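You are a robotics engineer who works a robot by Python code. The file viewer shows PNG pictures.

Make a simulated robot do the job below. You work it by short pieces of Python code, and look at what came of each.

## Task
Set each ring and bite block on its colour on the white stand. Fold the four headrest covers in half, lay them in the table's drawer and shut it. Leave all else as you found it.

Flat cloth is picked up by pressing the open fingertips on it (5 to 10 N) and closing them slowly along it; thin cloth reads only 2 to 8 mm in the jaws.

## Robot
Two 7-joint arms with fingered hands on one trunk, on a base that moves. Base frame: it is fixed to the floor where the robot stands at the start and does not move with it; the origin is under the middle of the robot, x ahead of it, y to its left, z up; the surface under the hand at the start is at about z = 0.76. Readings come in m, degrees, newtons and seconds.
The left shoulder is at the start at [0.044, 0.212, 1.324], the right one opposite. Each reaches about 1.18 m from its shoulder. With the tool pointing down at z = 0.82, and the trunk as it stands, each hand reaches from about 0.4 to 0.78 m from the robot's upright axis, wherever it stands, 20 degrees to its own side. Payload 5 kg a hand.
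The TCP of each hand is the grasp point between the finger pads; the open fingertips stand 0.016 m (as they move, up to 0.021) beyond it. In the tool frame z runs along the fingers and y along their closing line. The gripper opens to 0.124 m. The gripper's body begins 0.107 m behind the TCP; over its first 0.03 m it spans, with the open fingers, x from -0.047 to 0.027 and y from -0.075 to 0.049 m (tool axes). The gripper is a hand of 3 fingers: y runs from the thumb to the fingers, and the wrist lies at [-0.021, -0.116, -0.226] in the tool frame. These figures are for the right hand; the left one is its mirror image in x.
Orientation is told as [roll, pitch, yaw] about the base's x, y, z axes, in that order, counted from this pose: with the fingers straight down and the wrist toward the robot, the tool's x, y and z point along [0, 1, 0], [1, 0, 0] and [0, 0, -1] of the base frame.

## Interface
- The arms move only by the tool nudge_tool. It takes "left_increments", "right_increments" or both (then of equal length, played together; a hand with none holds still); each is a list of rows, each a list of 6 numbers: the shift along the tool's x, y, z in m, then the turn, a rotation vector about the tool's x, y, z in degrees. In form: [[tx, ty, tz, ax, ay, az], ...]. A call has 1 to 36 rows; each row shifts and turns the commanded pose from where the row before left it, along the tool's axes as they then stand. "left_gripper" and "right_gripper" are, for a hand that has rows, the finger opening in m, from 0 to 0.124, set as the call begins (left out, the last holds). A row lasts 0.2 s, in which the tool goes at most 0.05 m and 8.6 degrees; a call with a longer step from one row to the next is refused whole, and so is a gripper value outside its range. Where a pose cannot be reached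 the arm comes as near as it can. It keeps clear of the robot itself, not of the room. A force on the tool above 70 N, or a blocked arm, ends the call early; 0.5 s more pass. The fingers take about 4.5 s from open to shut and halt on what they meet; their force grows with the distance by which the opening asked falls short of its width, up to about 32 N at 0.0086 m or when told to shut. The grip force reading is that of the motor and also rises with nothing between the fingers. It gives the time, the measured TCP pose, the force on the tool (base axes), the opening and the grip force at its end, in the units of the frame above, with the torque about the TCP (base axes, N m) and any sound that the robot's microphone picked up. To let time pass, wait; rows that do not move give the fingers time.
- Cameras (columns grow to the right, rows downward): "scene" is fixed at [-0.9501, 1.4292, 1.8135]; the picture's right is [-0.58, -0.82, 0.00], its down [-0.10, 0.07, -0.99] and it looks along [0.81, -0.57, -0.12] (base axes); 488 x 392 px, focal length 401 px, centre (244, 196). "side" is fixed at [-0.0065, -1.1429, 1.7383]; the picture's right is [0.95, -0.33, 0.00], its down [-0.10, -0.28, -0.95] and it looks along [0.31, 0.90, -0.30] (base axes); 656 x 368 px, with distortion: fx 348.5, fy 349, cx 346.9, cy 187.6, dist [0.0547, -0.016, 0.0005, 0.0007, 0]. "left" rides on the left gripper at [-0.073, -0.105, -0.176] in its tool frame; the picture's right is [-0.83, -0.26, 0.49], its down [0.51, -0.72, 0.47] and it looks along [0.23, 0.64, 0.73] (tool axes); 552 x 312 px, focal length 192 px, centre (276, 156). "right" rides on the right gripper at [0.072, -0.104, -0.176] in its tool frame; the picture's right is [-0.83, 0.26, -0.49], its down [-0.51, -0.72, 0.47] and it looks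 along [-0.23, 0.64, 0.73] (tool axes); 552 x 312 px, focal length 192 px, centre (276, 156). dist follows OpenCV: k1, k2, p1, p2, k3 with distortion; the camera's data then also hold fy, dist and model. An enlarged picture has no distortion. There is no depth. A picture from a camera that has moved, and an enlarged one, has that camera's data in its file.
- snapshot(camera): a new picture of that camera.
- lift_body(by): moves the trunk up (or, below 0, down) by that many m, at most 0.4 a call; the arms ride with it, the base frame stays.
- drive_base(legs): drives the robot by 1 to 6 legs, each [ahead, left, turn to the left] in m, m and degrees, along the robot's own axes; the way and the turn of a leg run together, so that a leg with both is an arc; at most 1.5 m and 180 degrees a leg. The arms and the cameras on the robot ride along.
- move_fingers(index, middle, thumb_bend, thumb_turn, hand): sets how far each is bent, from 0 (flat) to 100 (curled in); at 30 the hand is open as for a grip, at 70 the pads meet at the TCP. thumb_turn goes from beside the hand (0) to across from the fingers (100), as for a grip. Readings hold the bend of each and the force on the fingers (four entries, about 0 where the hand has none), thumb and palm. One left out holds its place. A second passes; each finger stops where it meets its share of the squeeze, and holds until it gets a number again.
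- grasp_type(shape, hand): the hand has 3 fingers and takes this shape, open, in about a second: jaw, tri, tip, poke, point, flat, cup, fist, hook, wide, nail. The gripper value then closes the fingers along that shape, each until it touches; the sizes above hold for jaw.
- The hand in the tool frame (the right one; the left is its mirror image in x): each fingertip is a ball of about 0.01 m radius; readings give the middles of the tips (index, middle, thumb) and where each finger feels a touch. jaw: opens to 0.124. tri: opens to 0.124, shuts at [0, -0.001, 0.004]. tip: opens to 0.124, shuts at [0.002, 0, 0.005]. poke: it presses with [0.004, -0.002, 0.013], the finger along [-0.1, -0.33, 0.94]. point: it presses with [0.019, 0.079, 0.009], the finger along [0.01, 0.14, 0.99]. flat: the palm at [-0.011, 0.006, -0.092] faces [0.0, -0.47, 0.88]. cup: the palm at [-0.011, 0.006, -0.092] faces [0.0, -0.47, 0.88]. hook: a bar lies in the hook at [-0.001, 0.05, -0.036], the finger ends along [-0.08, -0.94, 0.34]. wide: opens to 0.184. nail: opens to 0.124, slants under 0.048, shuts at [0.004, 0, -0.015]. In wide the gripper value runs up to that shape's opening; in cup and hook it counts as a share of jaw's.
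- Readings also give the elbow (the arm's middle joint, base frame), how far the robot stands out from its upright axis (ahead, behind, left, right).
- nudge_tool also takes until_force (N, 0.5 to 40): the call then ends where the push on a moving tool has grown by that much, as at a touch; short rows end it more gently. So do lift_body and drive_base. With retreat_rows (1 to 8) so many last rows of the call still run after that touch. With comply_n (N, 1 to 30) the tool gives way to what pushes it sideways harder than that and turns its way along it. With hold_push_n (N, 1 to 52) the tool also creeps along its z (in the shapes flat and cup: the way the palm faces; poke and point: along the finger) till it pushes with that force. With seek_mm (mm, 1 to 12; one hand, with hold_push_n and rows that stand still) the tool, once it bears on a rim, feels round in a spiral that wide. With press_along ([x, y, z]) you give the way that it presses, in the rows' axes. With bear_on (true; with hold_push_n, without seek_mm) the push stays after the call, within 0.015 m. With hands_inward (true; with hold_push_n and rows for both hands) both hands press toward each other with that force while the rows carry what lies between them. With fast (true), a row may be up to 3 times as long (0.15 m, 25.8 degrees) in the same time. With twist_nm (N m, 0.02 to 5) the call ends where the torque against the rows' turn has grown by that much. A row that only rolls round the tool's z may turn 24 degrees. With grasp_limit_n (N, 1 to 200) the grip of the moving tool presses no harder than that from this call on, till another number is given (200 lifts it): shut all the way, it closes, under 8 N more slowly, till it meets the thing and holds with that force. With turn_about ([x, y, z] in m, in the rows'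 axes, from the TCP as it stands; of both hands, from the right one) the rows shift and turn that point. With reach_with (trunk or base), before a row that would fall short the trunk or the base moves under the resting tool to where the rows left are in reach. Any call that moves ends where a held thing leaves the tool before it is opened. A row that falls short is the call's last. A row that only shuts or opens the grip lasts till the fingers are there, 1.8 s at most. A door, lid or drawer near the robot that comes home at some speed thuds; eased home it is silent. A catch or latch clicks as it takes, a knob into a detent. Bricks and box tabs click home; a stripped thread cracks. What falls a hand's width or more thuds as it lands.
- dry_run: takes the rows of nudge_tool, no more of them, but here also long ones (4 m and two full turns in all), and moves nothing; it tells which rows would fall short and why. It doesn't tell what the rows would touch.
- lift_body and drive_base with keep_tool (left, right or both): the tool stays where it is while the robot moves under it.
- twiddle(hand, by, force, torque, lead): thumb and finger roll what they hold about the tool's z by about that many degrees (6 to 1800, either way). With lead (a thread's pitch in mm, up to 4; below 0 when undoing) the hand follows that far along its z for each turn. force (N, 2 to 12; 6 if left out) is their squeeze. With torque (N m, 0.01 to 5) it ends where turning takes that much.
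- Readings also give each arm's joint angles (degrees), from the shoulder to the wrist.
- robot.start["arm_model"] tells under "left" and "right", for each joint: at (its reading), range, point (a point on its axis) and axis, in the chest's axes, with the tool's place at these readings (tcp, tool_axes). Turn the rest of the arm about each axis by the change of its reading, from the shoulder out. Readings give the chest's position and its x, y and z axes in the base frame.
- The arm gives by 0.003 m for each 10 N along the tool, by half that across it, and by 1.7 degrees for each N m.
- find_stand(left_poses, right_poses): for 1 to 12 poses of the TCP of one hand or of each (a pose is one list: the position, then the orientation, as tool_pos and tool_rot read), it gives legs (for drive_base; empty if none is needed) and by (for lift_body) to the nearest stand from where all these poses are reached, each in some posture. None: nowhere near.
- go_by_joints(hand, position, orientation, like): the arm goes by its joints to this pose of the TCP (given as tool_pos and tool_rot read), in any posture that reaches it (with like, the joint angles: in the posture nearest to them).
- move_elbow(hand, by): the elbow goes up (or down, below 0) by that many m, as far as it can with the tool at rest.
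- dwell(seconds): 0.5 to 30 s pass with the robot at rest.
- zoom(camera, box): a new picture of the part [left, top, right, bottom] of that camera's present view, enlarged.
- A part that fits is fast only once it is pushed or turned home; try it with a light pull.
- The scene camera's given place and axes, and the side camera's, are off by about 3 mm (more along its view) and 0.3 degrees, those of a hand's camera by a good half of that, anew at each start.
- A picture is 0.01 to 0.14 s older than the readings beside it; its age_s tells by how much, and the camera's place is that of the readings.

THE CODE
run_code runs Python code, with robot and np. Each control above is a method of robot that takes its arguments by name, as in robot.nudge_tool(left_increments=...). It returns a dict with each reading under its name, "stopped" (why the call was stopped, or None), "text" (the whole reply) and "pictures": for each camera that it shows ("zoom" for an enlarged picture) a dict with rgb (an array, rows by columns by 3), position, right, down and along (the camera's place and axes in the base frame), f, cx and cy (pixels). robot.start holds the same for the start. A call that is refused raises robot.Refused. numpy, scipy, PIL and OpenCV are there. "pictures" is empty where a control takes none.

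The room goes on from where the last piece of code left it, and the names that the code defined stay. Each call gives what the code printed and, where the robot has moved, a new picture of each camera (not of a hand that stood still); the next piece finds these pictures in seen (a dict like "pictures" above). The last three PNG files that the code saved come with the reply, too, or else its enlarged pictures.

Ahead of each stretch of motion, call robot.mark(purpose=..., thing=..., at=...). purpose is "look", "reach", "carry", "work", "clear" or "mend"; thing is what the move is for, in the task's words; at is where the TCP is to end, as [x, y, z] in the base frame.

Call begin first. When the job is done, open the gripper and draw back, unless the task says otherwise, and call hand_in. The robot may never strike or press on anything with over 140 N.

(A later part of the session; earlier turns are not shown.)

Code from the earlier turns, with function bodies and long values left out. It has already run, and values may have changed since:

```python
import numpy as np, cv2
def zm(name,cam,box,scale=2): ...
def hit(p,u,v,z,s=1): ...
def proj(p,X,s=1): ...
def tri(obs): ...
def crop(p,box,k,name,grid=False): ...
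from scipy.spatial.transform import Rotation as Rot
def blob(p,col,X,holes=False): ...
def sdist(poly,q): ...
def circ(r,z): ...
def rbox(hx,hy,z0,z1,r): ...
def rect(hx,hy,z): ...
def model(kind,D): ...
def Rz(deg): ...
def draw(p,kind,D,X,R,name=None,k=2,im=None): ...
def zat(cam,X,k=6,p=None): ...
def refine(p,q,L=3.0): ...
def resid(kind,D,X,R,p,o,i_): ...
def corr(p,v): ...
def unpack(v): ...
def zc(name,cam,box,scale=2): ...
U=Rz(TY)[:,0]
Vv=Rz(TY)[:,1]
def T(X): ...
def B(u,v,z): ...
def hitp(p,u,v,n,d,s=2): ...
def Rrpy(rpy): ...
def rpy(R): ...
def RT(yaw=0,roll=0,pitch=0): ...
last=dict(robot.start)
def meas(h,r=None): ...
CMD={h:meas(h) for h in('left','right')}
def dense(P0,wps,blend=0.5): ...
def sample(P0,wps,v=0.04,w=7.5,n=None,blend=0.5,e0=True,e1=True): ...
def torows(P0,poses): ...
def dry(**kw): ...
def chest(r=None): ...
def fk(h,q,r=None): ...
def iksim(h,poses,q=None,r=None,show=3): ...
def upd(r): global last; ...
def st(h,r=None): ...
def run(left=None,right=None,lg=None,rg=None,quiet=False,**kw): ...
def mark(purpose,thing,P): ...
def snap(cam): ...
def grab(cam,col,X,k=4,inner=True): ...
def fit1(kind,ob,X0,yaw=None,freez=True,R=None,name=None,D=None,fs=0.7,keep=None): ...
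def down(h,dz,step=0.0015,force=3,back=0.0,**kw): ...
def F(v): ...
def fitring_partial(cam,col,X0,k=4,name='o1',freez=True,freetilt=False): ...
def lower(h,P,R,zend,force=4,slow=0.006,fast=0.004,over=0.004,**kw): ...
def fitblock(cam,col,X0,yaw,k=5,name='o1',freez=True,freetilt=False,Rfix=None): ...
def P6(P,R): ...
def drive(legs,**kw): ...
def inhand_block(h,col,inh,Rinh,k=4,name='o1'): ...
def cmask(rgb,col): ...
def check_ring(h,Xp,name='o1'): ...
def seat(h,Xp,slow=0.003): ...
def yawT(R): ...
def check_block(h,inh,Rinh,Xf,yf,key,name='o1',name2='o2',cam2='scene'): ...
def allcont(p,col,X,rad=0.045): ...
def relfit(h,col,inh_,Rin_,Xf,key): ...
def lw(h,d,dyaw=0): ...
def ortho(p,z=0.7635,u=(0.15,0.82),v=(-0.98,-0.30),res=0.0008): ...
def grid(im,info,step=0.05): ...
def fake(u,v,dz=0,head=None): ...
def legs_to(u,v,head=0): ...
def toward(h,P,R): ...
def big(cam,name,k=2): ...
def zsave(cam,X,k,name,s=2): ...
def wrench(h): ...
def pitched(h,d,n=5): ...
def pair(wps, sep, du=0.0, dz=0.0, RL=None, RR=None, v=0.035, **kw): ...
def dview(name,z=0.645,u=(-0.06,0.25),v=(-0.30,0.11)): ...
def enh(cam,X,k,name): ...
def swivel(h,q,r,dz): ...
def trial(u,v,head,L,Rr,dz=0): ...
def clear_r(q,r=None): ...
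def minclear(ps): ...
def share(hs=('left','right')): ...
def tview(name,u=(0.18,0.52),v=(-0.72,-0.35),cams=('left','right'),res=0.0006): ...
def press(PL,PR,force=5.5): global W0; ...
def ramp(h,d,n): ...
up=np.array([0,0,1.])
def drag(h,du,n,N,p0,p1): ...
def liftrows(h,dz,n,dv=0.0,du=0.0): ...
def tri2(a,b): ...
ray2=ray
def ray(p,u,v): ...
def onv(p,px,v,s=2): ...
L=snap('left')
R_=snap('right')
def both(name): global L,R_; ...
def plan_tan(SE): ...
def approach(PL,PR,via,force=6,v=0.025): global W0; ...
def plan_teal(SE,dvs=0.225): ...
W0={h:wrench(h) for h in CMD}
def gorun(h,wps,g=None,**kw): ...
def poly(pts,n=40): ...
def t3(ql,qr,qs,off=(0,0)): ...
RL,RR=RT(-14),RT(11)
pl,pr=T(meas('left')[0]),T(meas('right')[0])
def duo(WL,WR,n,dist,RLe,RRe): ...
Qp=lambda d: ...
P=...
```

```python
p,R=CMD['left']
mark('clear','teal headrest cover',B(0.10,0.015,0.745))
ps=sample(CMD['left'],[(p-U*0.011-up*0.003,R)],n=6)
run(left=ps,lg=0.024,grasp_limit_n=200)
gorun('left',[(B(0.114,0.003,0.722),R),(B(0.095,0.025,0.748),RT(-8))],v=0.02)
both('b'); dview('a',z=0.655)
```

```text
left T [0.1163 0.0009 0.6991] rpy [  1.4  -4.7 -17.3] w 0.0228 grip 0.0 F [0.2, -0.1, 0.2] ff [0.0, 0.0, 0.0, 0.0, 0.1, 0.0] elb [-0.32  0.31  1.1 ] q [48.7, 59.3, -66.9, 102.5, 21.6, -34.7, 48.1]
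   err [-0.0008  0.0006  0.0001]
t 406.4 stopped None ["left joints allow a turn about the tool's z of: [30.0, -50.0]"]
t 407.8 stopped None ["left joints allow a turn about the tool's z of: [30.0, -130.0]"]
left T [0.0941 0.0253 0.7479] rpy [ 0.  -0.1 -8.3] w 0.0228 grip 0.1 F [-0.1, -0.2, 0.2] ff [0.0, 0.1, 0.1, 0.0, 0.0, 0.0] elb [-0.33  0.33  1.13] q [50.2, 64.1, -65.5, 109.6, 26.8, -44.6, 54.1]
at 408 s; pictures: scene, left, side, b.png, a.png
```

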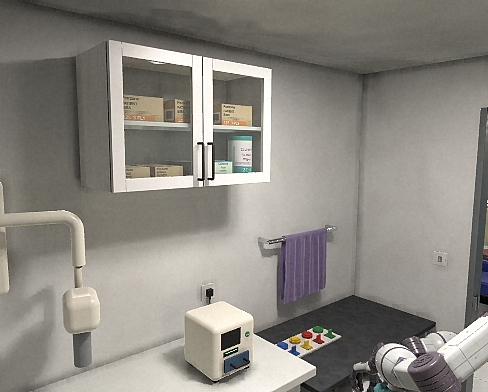

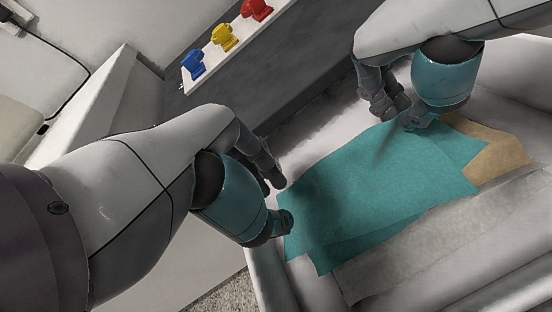

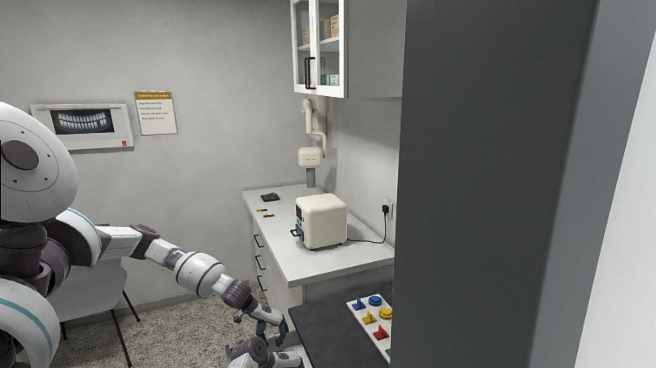

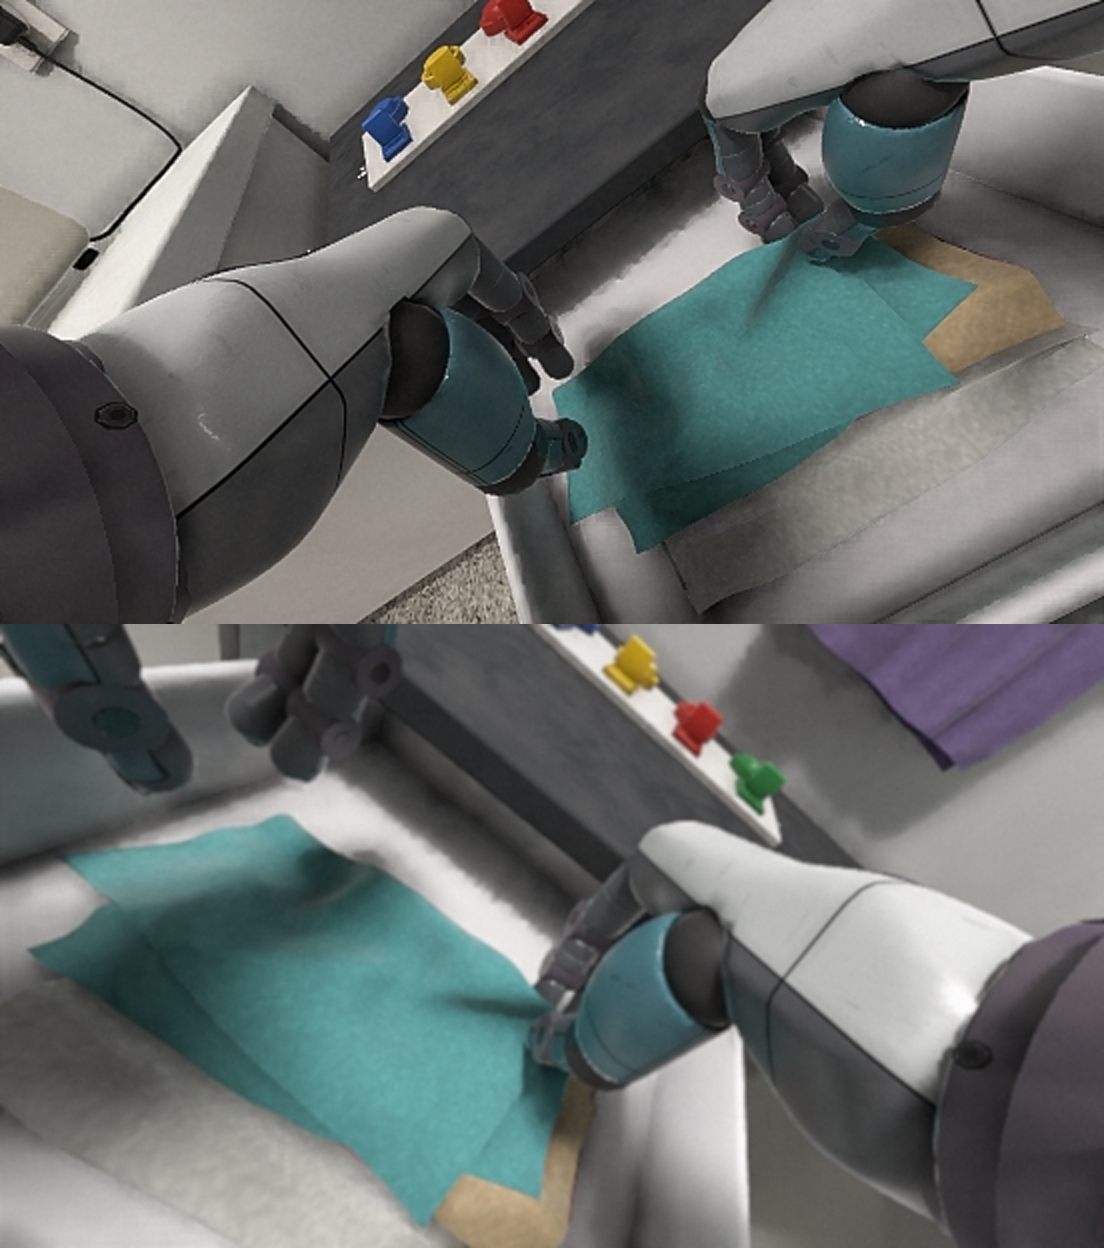

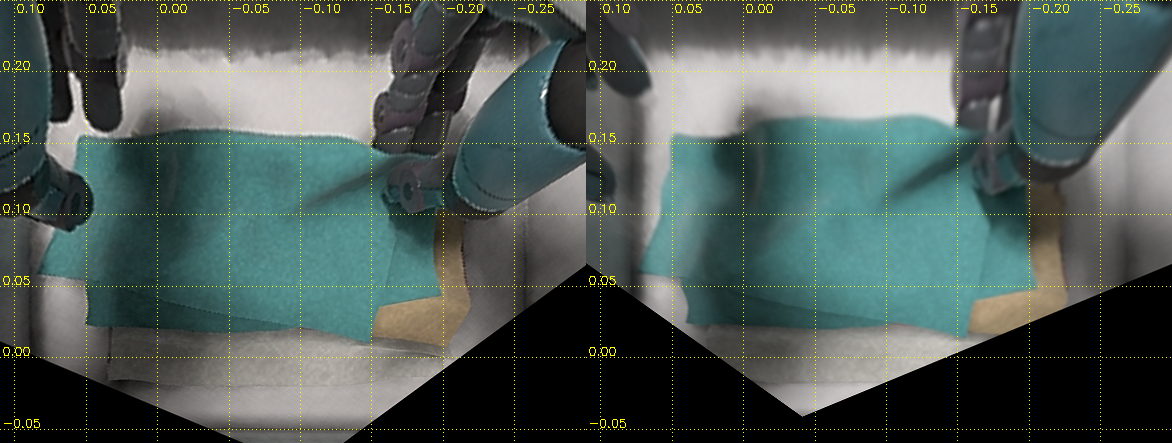

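```python
p,R=CMD['right']
mark('clear','teal headrest cover',B(0.095,-0.172,0.722))
run(right=sample(CMD['right'],[(B(0.124,-0.158,0.690),R)],n=4),quiet=True)
run(right=sample(CMD['right'],[(B(0.127,-0.158,0.689),R)],n=5),rg=0.022,grasp_limit_n=200)
gorun('right',[(B(0.130,-0.159,0.705),R),(B(0.122,-0.163,0.728),R),(B(0.092,-0.172,0.728),RT(10))],g=0.04,v=0.02)
both('b'); dview('a',z=0.662)
```

```text
t 408.9 stopped None ["right joints allow a turn about the tool's z of: [110.0, -230.0]"]
right T [ 0.126  -0.1587  0.6903] rpy [-0.7 -5.   8.1] w 0.0224 grip 0.0 F [0.0, 0.6, -0.3] ff [0.0, 0.0, 0.0, 0.0, 0.0, 0.0] elb [-0.23 -0.58  0.91] q [45.5, 12.5, -63.4, 91.1, -5.4, -69.5, 59.0]
   err [-0.001  -0.0007  0.0013]
t 410.7 stopped None ["right joints allow a turn about the tool's z of: [120.0, -230.0]"]
t 412.4 stopped None ["right joints allow a turn about the tool's z of: [90.0, -230.0]"]
right T [ 0.0909 -0.1728  0.7291] rpy [-0.1 -0.3  9.8] w 0.0391 grip 0.1 F [-0.2, 0.0, -0.3] ff [0.0, 0.1, 0.1, 0.1, 0.0, 0.1] elb [-0.23 -0.6   0.92] q [45.5, 15.4, -62.2, 99.6, 1.5, -76.7, 55.2]
at 412 s; pictures: scene, right, side, b.png, a.png
```

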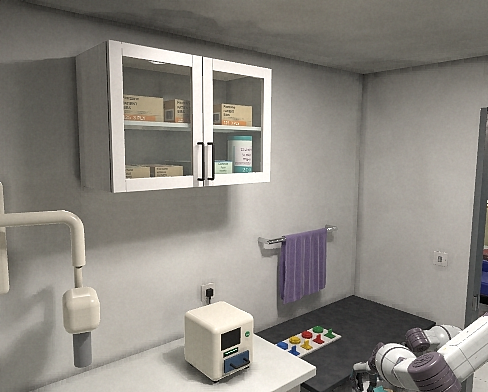

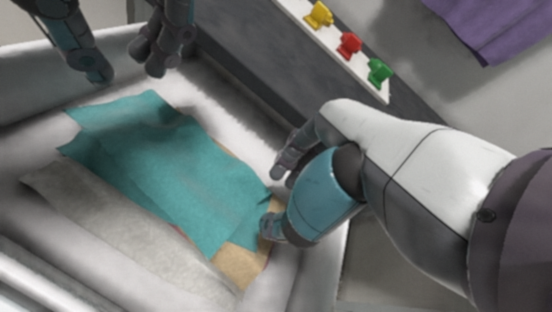

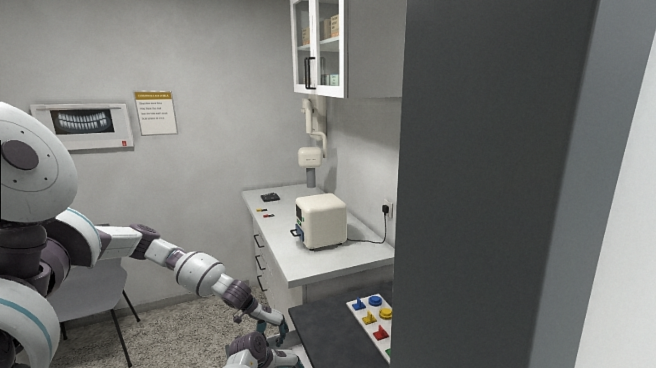

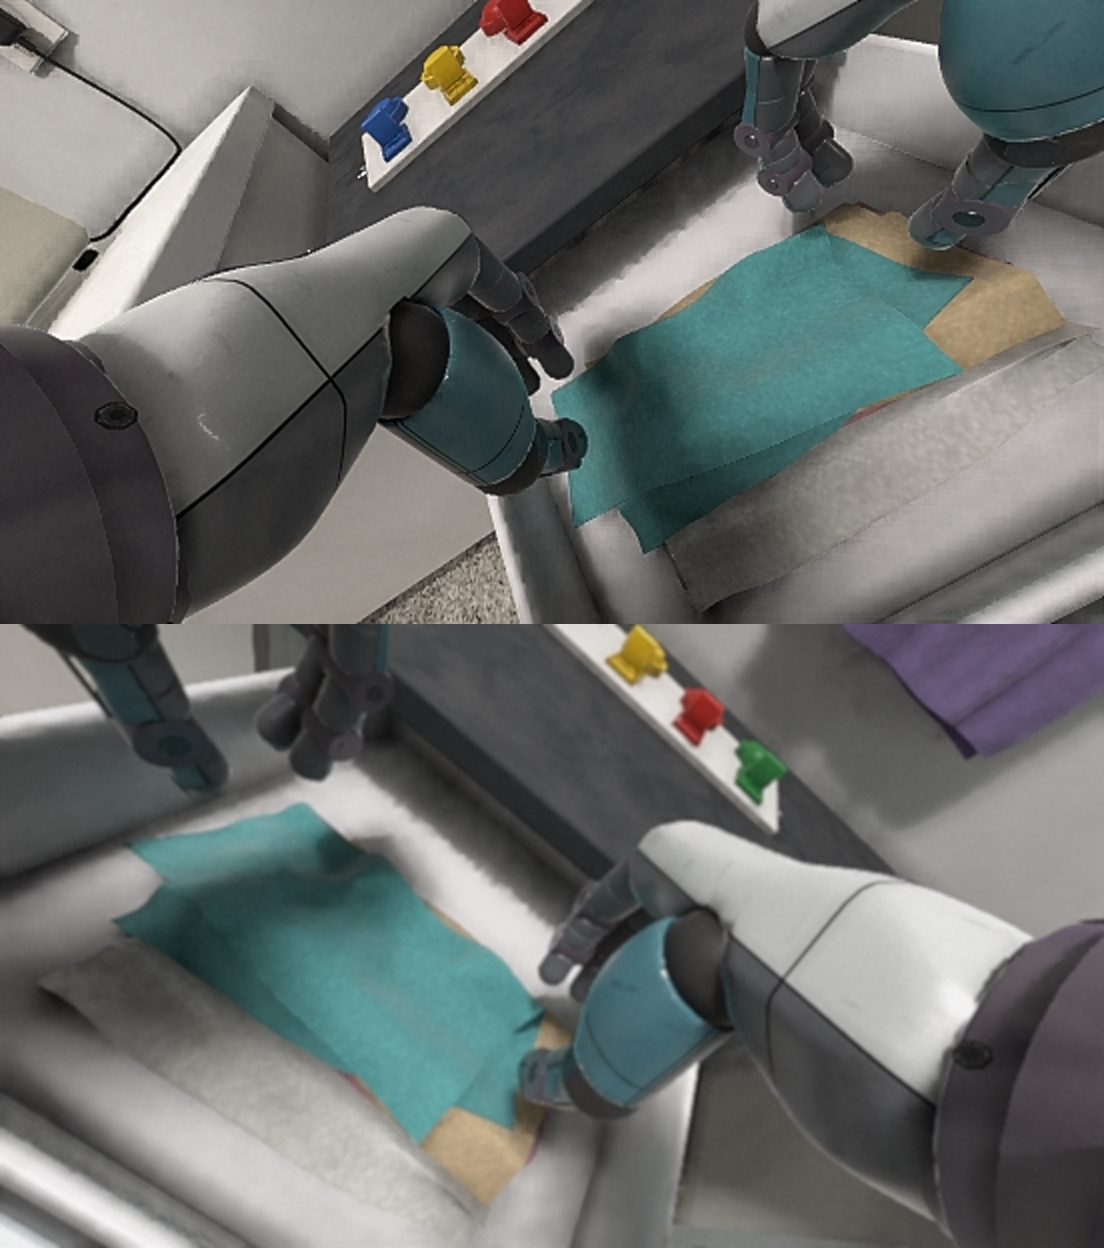

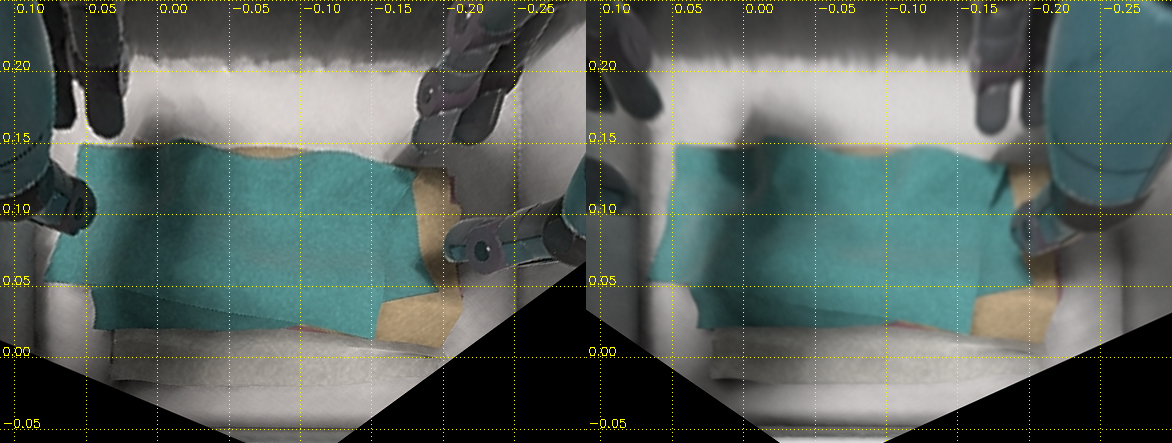

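```python
pa=zsave('left',B(0.08,-0.17,0.665),4,'a')
pb=zsave('right',B(0.08,-0.16,0.665),3.5,'b')
print(last['right_fingertips'],[k for k in last if 'bend' in k or 'finger' in k], last.get('right_finger bend'))
```

```text
[[0.0092, 0.0294, 0.0053], [-0.0149, 0.03, 0.0039], [-0.001, -0.0307, 0.0033]] ['left_bend', 'left_finger forces', 'left_fingertips', 'right_bend', 'right_finger forces', 'right_fingertips'] None
at 412 s; pictures: a.png, b.png
```

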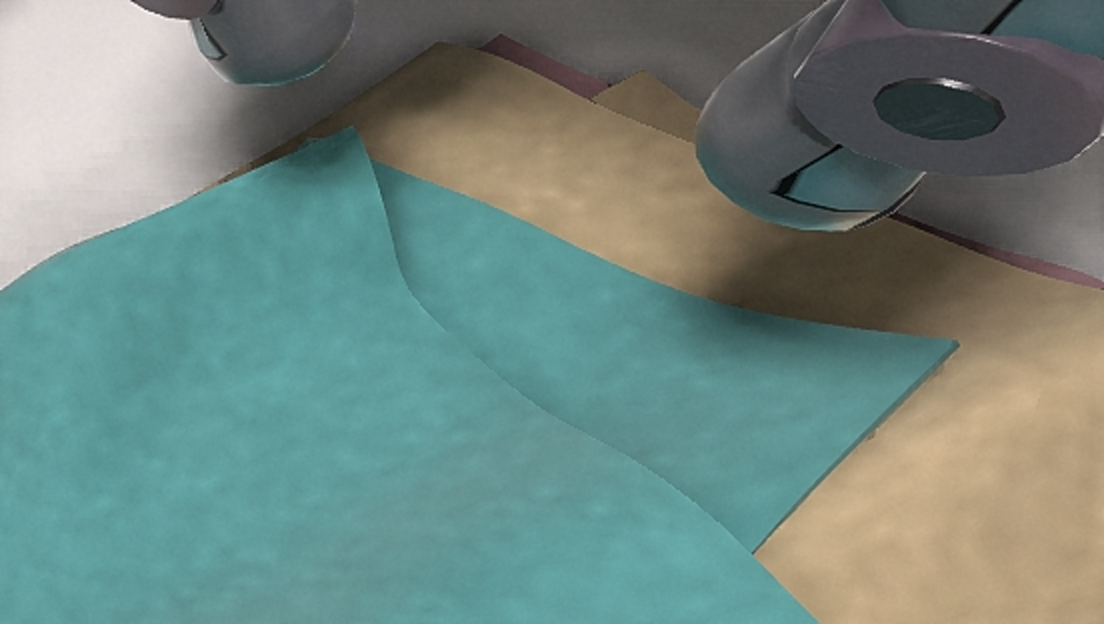

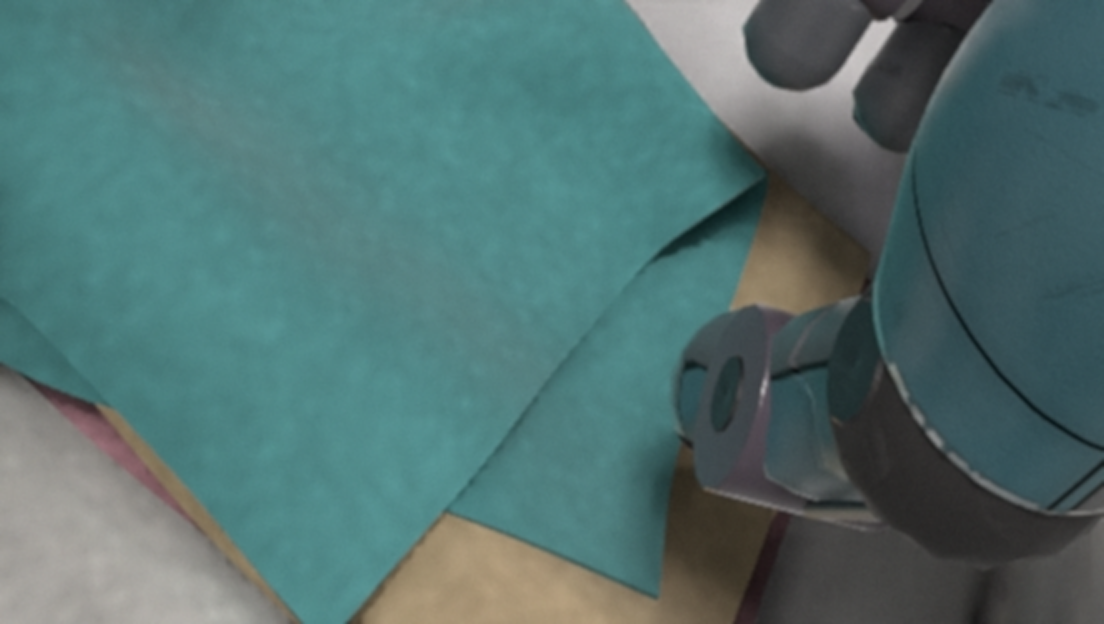

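```python
mark('mend','teal headrest cover',B(0.131,-0.052,0.678))
r=robot.grasp_type(shape='poke',hand='left'); upd(r); print(r['left_fingertips'],r['stopped'])
def rhand(A,Pi,z,pit=-2.5):
    # right-hand pose with the thumb tip over A and the index tip over Pi
    d=np.array(Pi)-np.array(A); L_=np.linalg.norm(d); yaw=np.degrees(np.arctan2(d[1],d[0])-np.arcsin(0.0102/L_)); sep=np.sqrt(L_**2-0.0102**2)
    R=RT(yaw,0,pit); tip=np.array([-0.001,-sep/2-0.0005,0.0035])
    p=B(A[0],A[1],0)-R@tip; p[2]=z
    return (p,R),sep-0.021,yaw
A=(0.052,-0.188)
PR0,g0,y0=rhand(A,(0.102,-0.149),0.692); print(T(PR0[0]),g0,y0)
RLp=Rot.from_rotvec(np.radians(12)*-U).as_matrix()@Qp(-6)@RT(-25)
print('left tool z',T(RLp[:,2]))
tipL=np.array(r['left_fingertips'][0]); 
PL0=(B(0.131,-0.052,0.688)-RLp@tipL,RLp); print(T(PL0[0]))
pl=sample(CMD['left'],[(B(0.118,-0.03,0.725),RLp),PL0],v=0.025); pr=sample(CMD['right'],[(PR0[0]+up*0.02,PR0[1]),PR0],n=len(pl))
print(len(pl),dry(left=pl,right=pr)['text'])
```

```text
[[-0.0021, 0.0083, 0.0059], [0.0129, -0.0043, -0.0509], [-0.0146, -0.0007, -0.0458]] None
[ 0.0792 -0.1719  0.692 ] 0.041585621351872826 28.697734667508232
left tool z [ 0.1045 -0.2068 -0.9728]
[ 0.1238 -0.0456  0.6919]
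7 every row is in reach
left fingertips at the last pose, as now bent (base frame): [[0.134, -0.041, 0.688], [0.121, -0.011, 0.739], [0.115, -0.039, 0.739]]
right fingertips at the last pose, as now bent (base frame): [[0.113, -0.141, 0.689], [0.127, -0.16, 0.689], [0.068, -0.183, 0.689]]
at 414 s; pictures: scene, left, side
```

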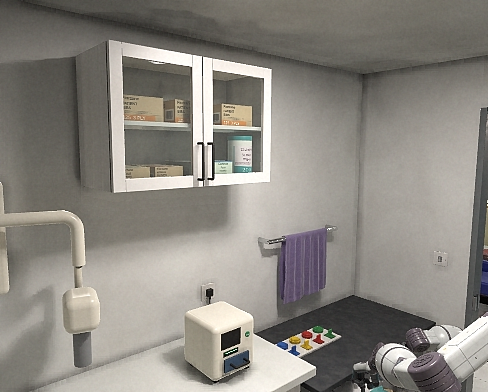

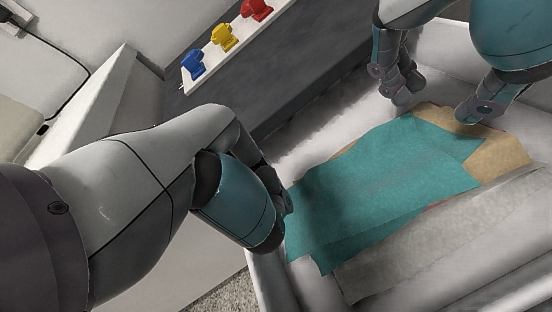

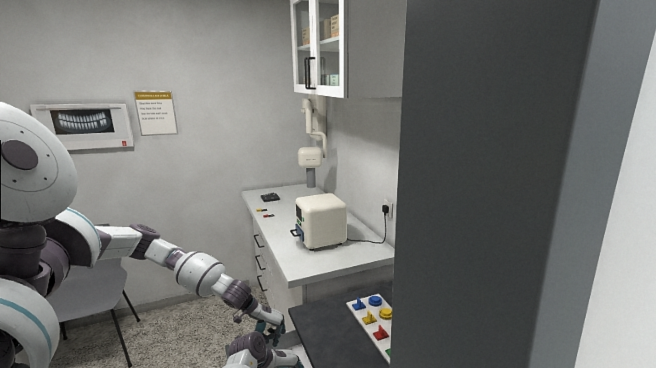

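```python
run(left=pl,right=pr,rg=g0)
for h in('left','right'): W0[h]=wrench(h)
both('b'); dview('a',z=0.664)
zsave('side',B(0.12,-0.04,0.72),5,'c')
```

```text
left T [ 0.123  -0.0454  0.6915] rpy [ -8.7 -10.5 -23.5] w 0.0 grip 0.0 F [0.3, 0.3, 0.0] ff [0.0, 0.0, 0.0, 0.1, 0.0, 0.1] elb [-0.31  0.31  1.09] q [50.8, 57.8, -70.8, 97.4, 33.4, -18.1, 39.2]
   err [-0.0008  0.0002 -0.0004]
right T [ 0.0784 -0.1724  0.6932] rpy [ 0.1 -2.6 28.8] w 0.0414 grip 0.2 F [0.1, 0.3, -0.3] ff [0.0, 0.0, 0.0, 0.1, 0.1, 0.0] elb [-0.23 -0.64  0.93] q [46.8, 20.7, -66.6, 98.2, 9.2, -60.2, 42.4]
   err [-0.0009 -0.0005  0.0012]
t 415.8 stopped None ["left joints allow a turn about the tool's z of: [10.0, -160.0]", "right joints allow a turn about the tool's z of: [120.0, -220.0]"]
at 416 s; pictures: scene, right, left, side, b.png, a.png, c.png
```

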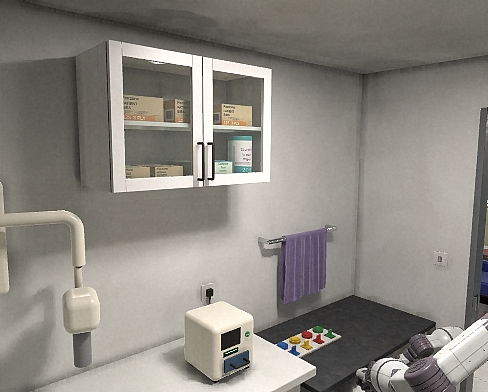

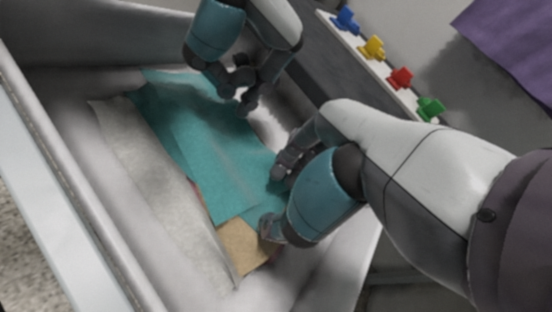

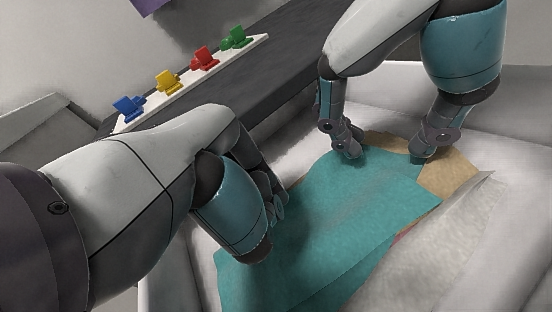

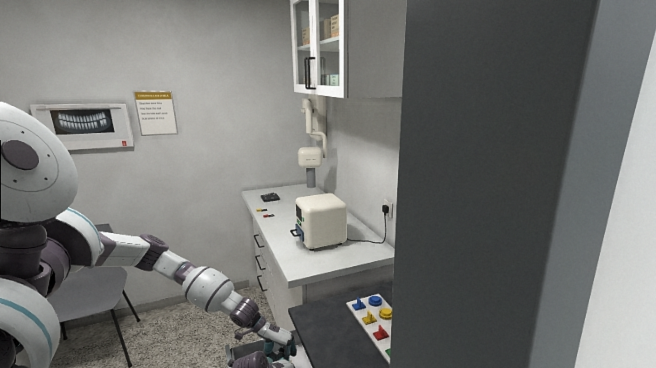

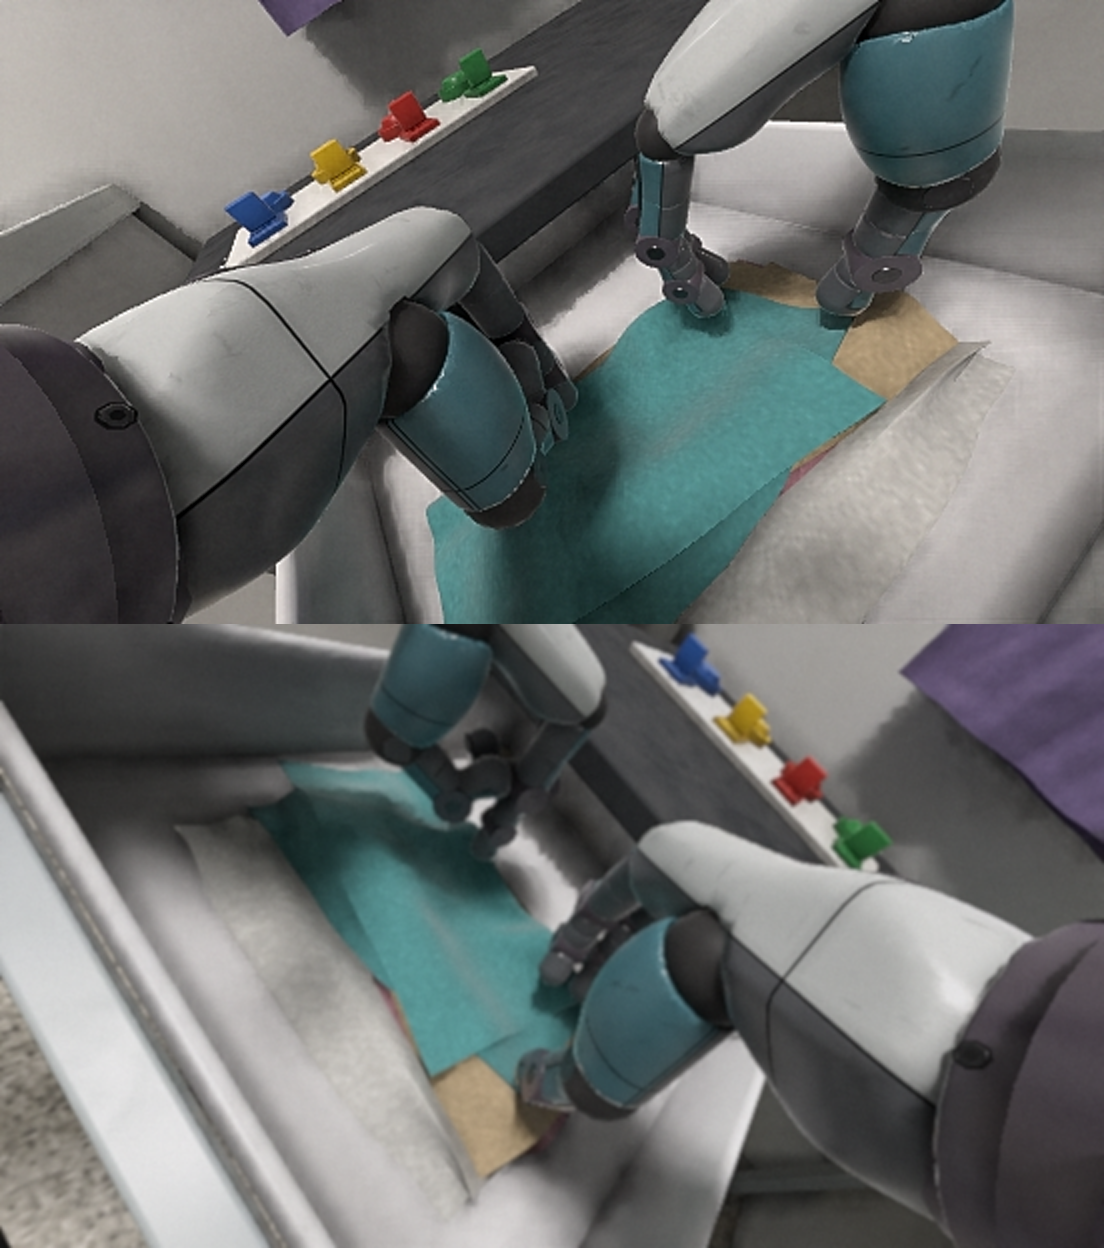

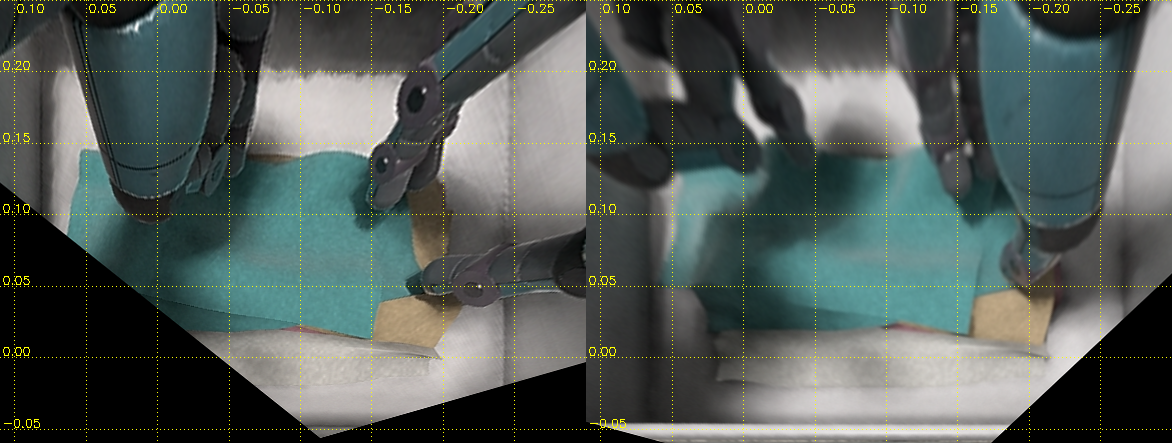

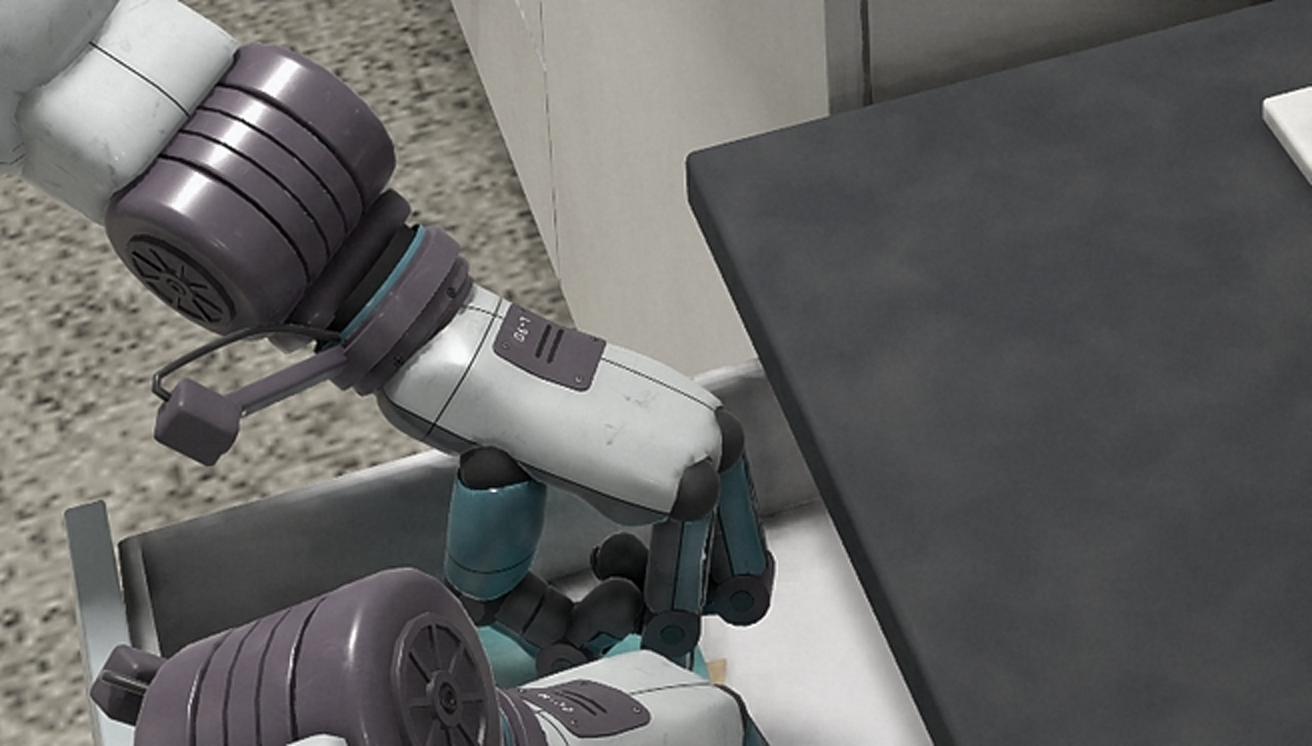

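```python
pl=[(CMD['left'][0]-U*0.003-up*0.002*k,CMD['left'][1]) for k in(1,2,3)]; pl+=[pl[-1]]*5
pr=[(CMD['right'][0]+U*0.002+Vv*0.002-up*0.002*k,CMD['right'][1]) for k in(1,2,3)]; pr+=[pr[-1]]*5
mark('mend','teal headrest cover',pr[-1][0])
run(left=pl,right=pr,hold_push_n=4)
share()
for h in('left','right'):
    p,R=meas(h); print(h,[T(p+R@np.array(t)) for t in last[h+'_fingertips']])
both('b'); dview('a',z=0.66)
pa=zsave('left',B(0.08,-0.17,0.665),3.2,'c')
```

```text
left T [ 0.1178 -0.0448  0.6722] rpy [ -8.7 -10.5 -23.5] w 0.0 grip 0.1 F [0.3, 0.2, -0.2] ff [0.1, 0.0, 0.1, 0.0, 0.1, 0.0] elb [-0.31  0.3   1.08] q [48.9, 56.8, -70.0, 95.7, 31.8, -16.8, 39.3]
   err [-0.003   0.0009 -0.0137]
right T [ 0.0805 -0.1708  0.6733] rpy [ 0.1 -2.6 28.7] w 0.0414 grip 0.2 F [0.1, 0.2, -0.2] ff [0.0, 0.0, 0.1, 0.0, 0.0, 0.0] elb [-0.23 -0.64  0.93] q [46.1, 19.9, -66.7, 95.6, 8.3, -58.0, 42.3]
   err [-0.0008 -0.0009 -0.0127]
t 417.7 stopped None ["left joints allow a turn about the tool's z of: [10.0, -140.0]", "right joints allow a turn about the tool's z of: [130.0, -210.0]"]
left F [-0.  -0.1 -0.2] tau [-0.   -0.01  0.  ] centre of pressure u,v -0.0505 -0.0029 [[-0.0042, 0.0024, 0.0039], [0.0129, -0.0037, -0.0567], [-0.0083, -0.0043, -0.0506]]
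right F [-0.  -0.1  0.1] tau [0.03 0.01 0.01] centre of pressure u,v -0.071 0.3228 [[0.0093, 0.0298, 0.0048], [-0.0153, 0.0306, 0.0053], [0.0001, -0.0312, 0.0032]]
left [array([ 0.1186, -0.0503,  0.6695]), array([ 0.114 , -0.0198,  0.7247]), array([ 0.1052, -0.0399,  0.7218])]
right [array([ 0.1023, -0.1482,  0.6699]), array([ 0.1148, -0.1694,  0.6694]), array([ 0.0532, -0.1856,  0.6687])]
at 418 s; pictures: scene, right, left, side, b.png, a.png, c.png
```

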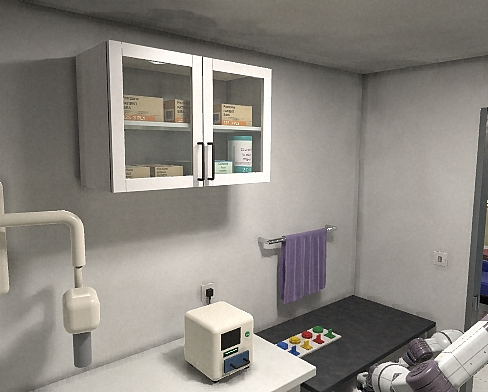

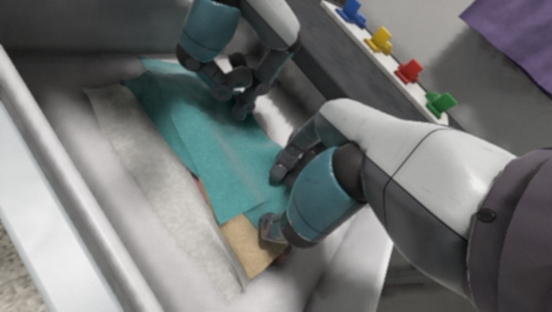

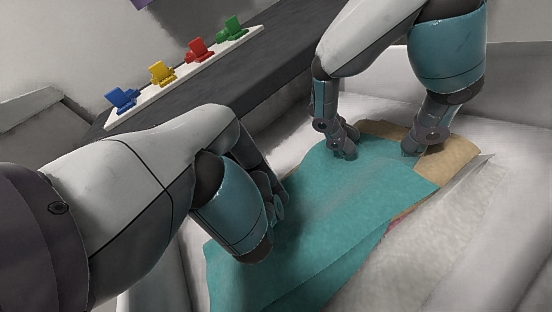

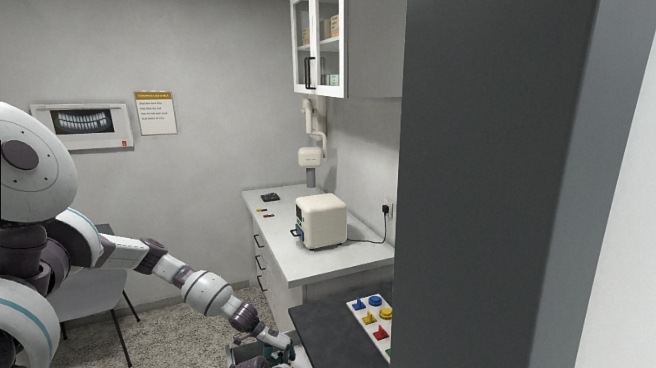

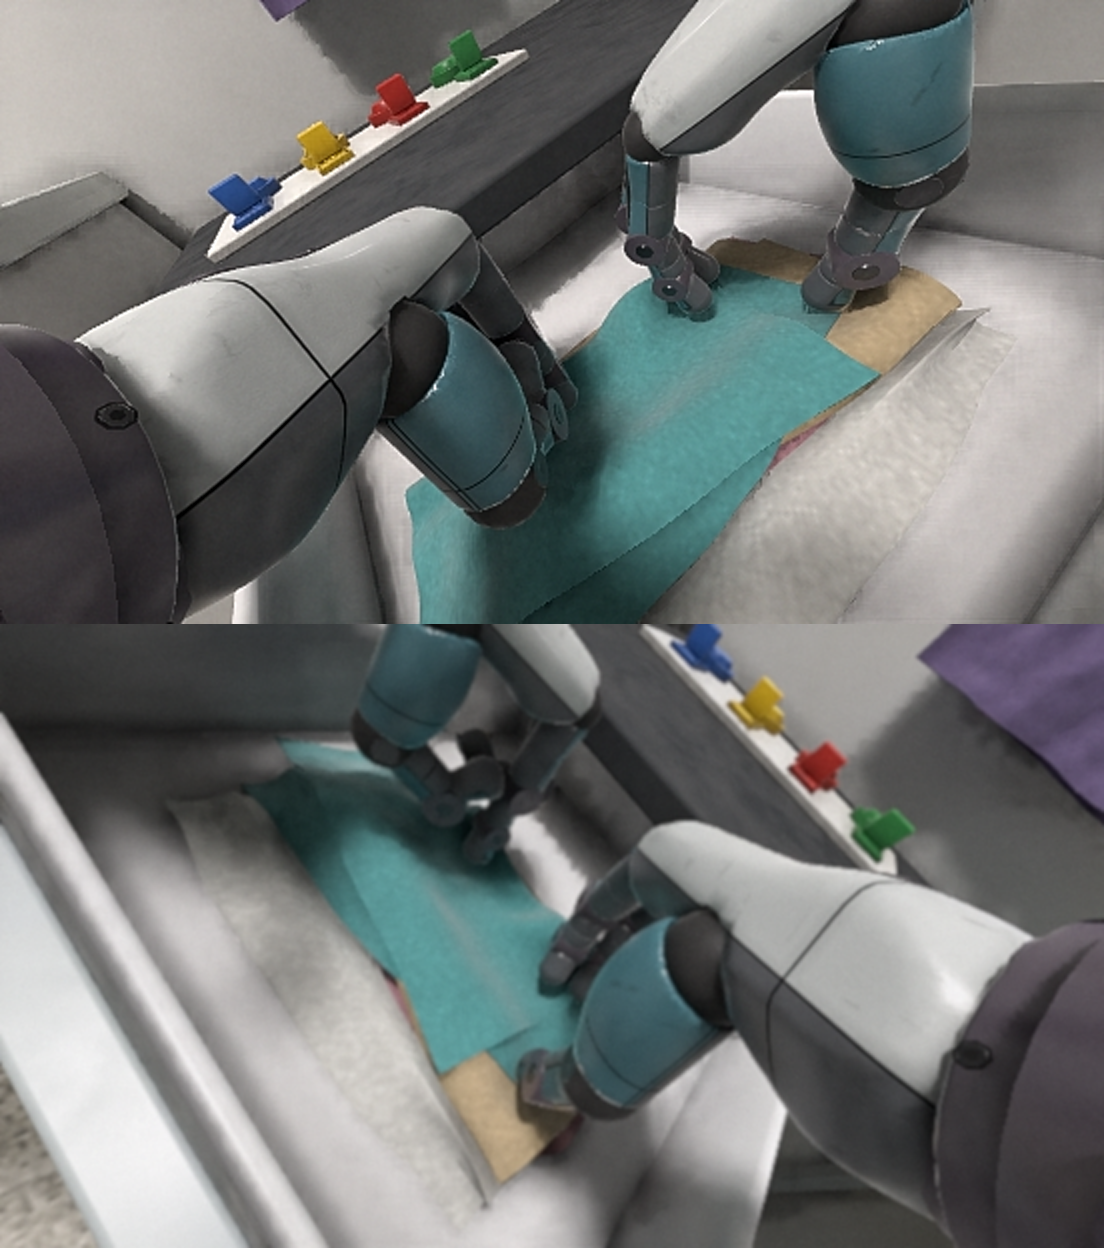

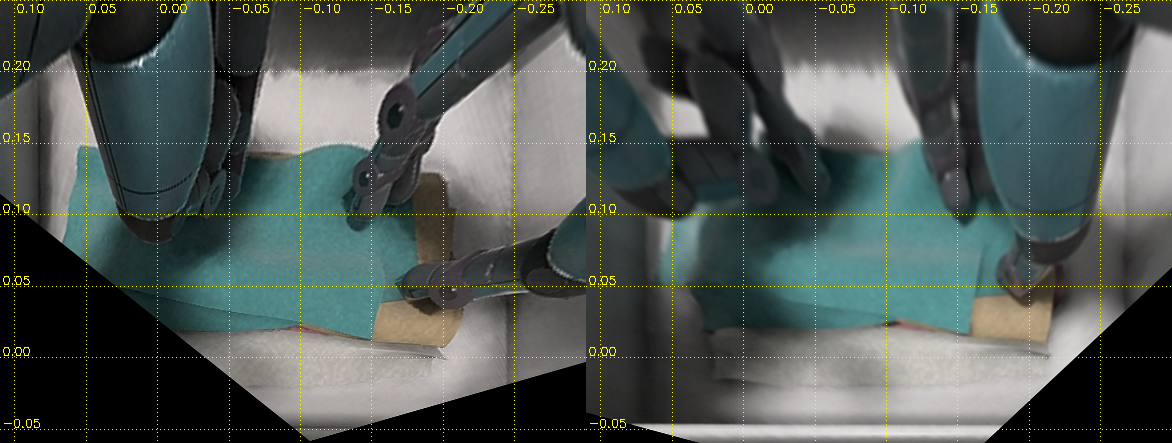

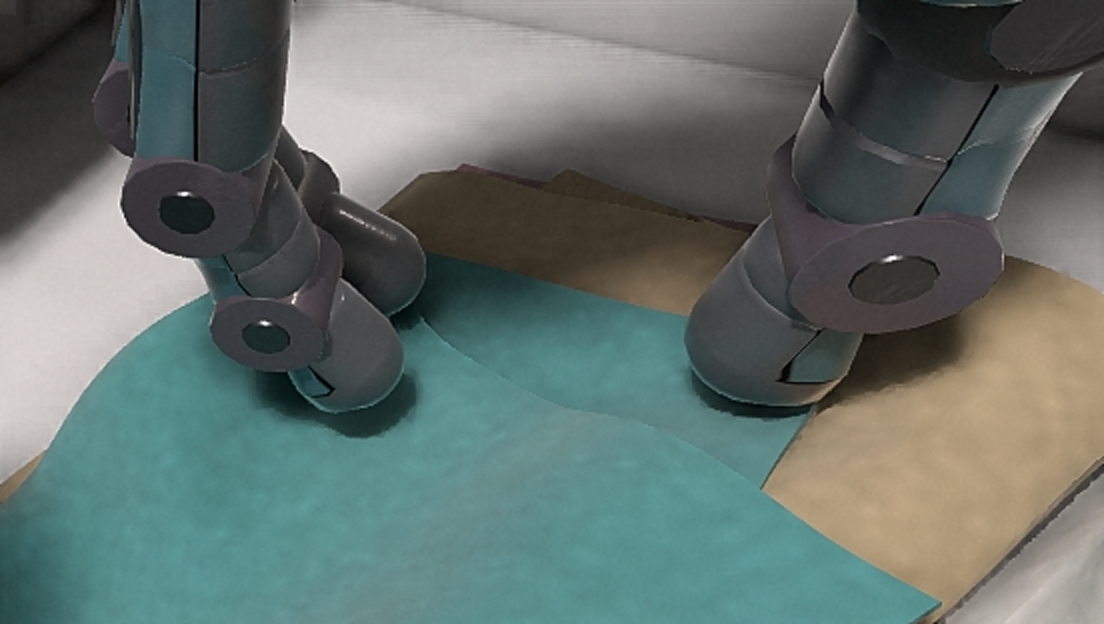

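```python
run(left=[CMD['left']]*8,right=[CMD['right']]*8,hold_push_n=4)
share()
for h in('left','right'):
    p,R=meas(h); print(h,[T(p+R@np.array(t)) for t in last[h+'_fingertips']])
print(last['right_bend'])
both('b'); dview('a',z=0.657)
pa=zsave('left',B(0.08,-0.17,0.66),3.2,'c')
```

```text
left T [ 0.116  -0.0445  0.6626] rpy [ -8.7 -10.6 -23.5] w 0.0 grip 0.0 F [1.3, 0.3, 3.3] ff [0.1, 0.0, 0.0, 0.1, 0.0, 0.1] elb [-0.31  0.3   1.08] q [48.2, 56.2, -69.8, 94.6, 31.3, -16.0, 39.3]
   err [-0.0018  0.0003 -0.0096]
right T [ 0.0807 -0.1697  0.6666] rpy [ 0.2 -2.5 28.7] w 0.0399 grip 0.1 F [0.1, 0.2, 5.2] ff [0.0, 0.0, 0.0, 0.0, 0.0, 0.1] elb [-0.24 -0.63  0.92] q [45.9, 19.5, -66.8, 94.5, 8.2, -57.3, 42.2]
   err [ 0.0002  0.0011 -0.0067]
t 419.5 stopped None ["left joints allow a turn about the tool's z of: [10.0, -140.0]", "right joints allow a turn about the tool's z of: [130.0, -210.0]"]
left F [ 1.  -0.1  3.3] tau [-0.03  0.02 -0.05] centre of pressure u,v -0.0114 -0.0081 [[-0.0044, 0.0001, 0.0035], [0.0129, -0.0037, -0.0567], [-0.0083, -0.0043, -0.0506]]
right F [-0.  -0.1  5.5] tau [-0.1   0.15  0.  ] centre of pressure u,v -0.0271 -0.0173 [[0.0093, 0.0298, 0.0048], [-0.0153, 0.0306, 0.0053], [-0.0002, -0.0306, 0.0043]]
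left [array([ 0.1147, -0.0492,  0.6599]), array([ 0.1121, -0.0195,  0.7151]), array([ 0.1033, -0.0396,  0.7122])]
right [array([ 0.1025, -0.1471,  0.6631]), array([ 0.115 , -0.1683,  0.6626]), array([ 0.0541, -0.1845,  0.661 ])]
[57.0, 56.0, 58.0, 100.0]
at 421 s; pictures: scene, right, left, side, b.png, a.png, c.png
```

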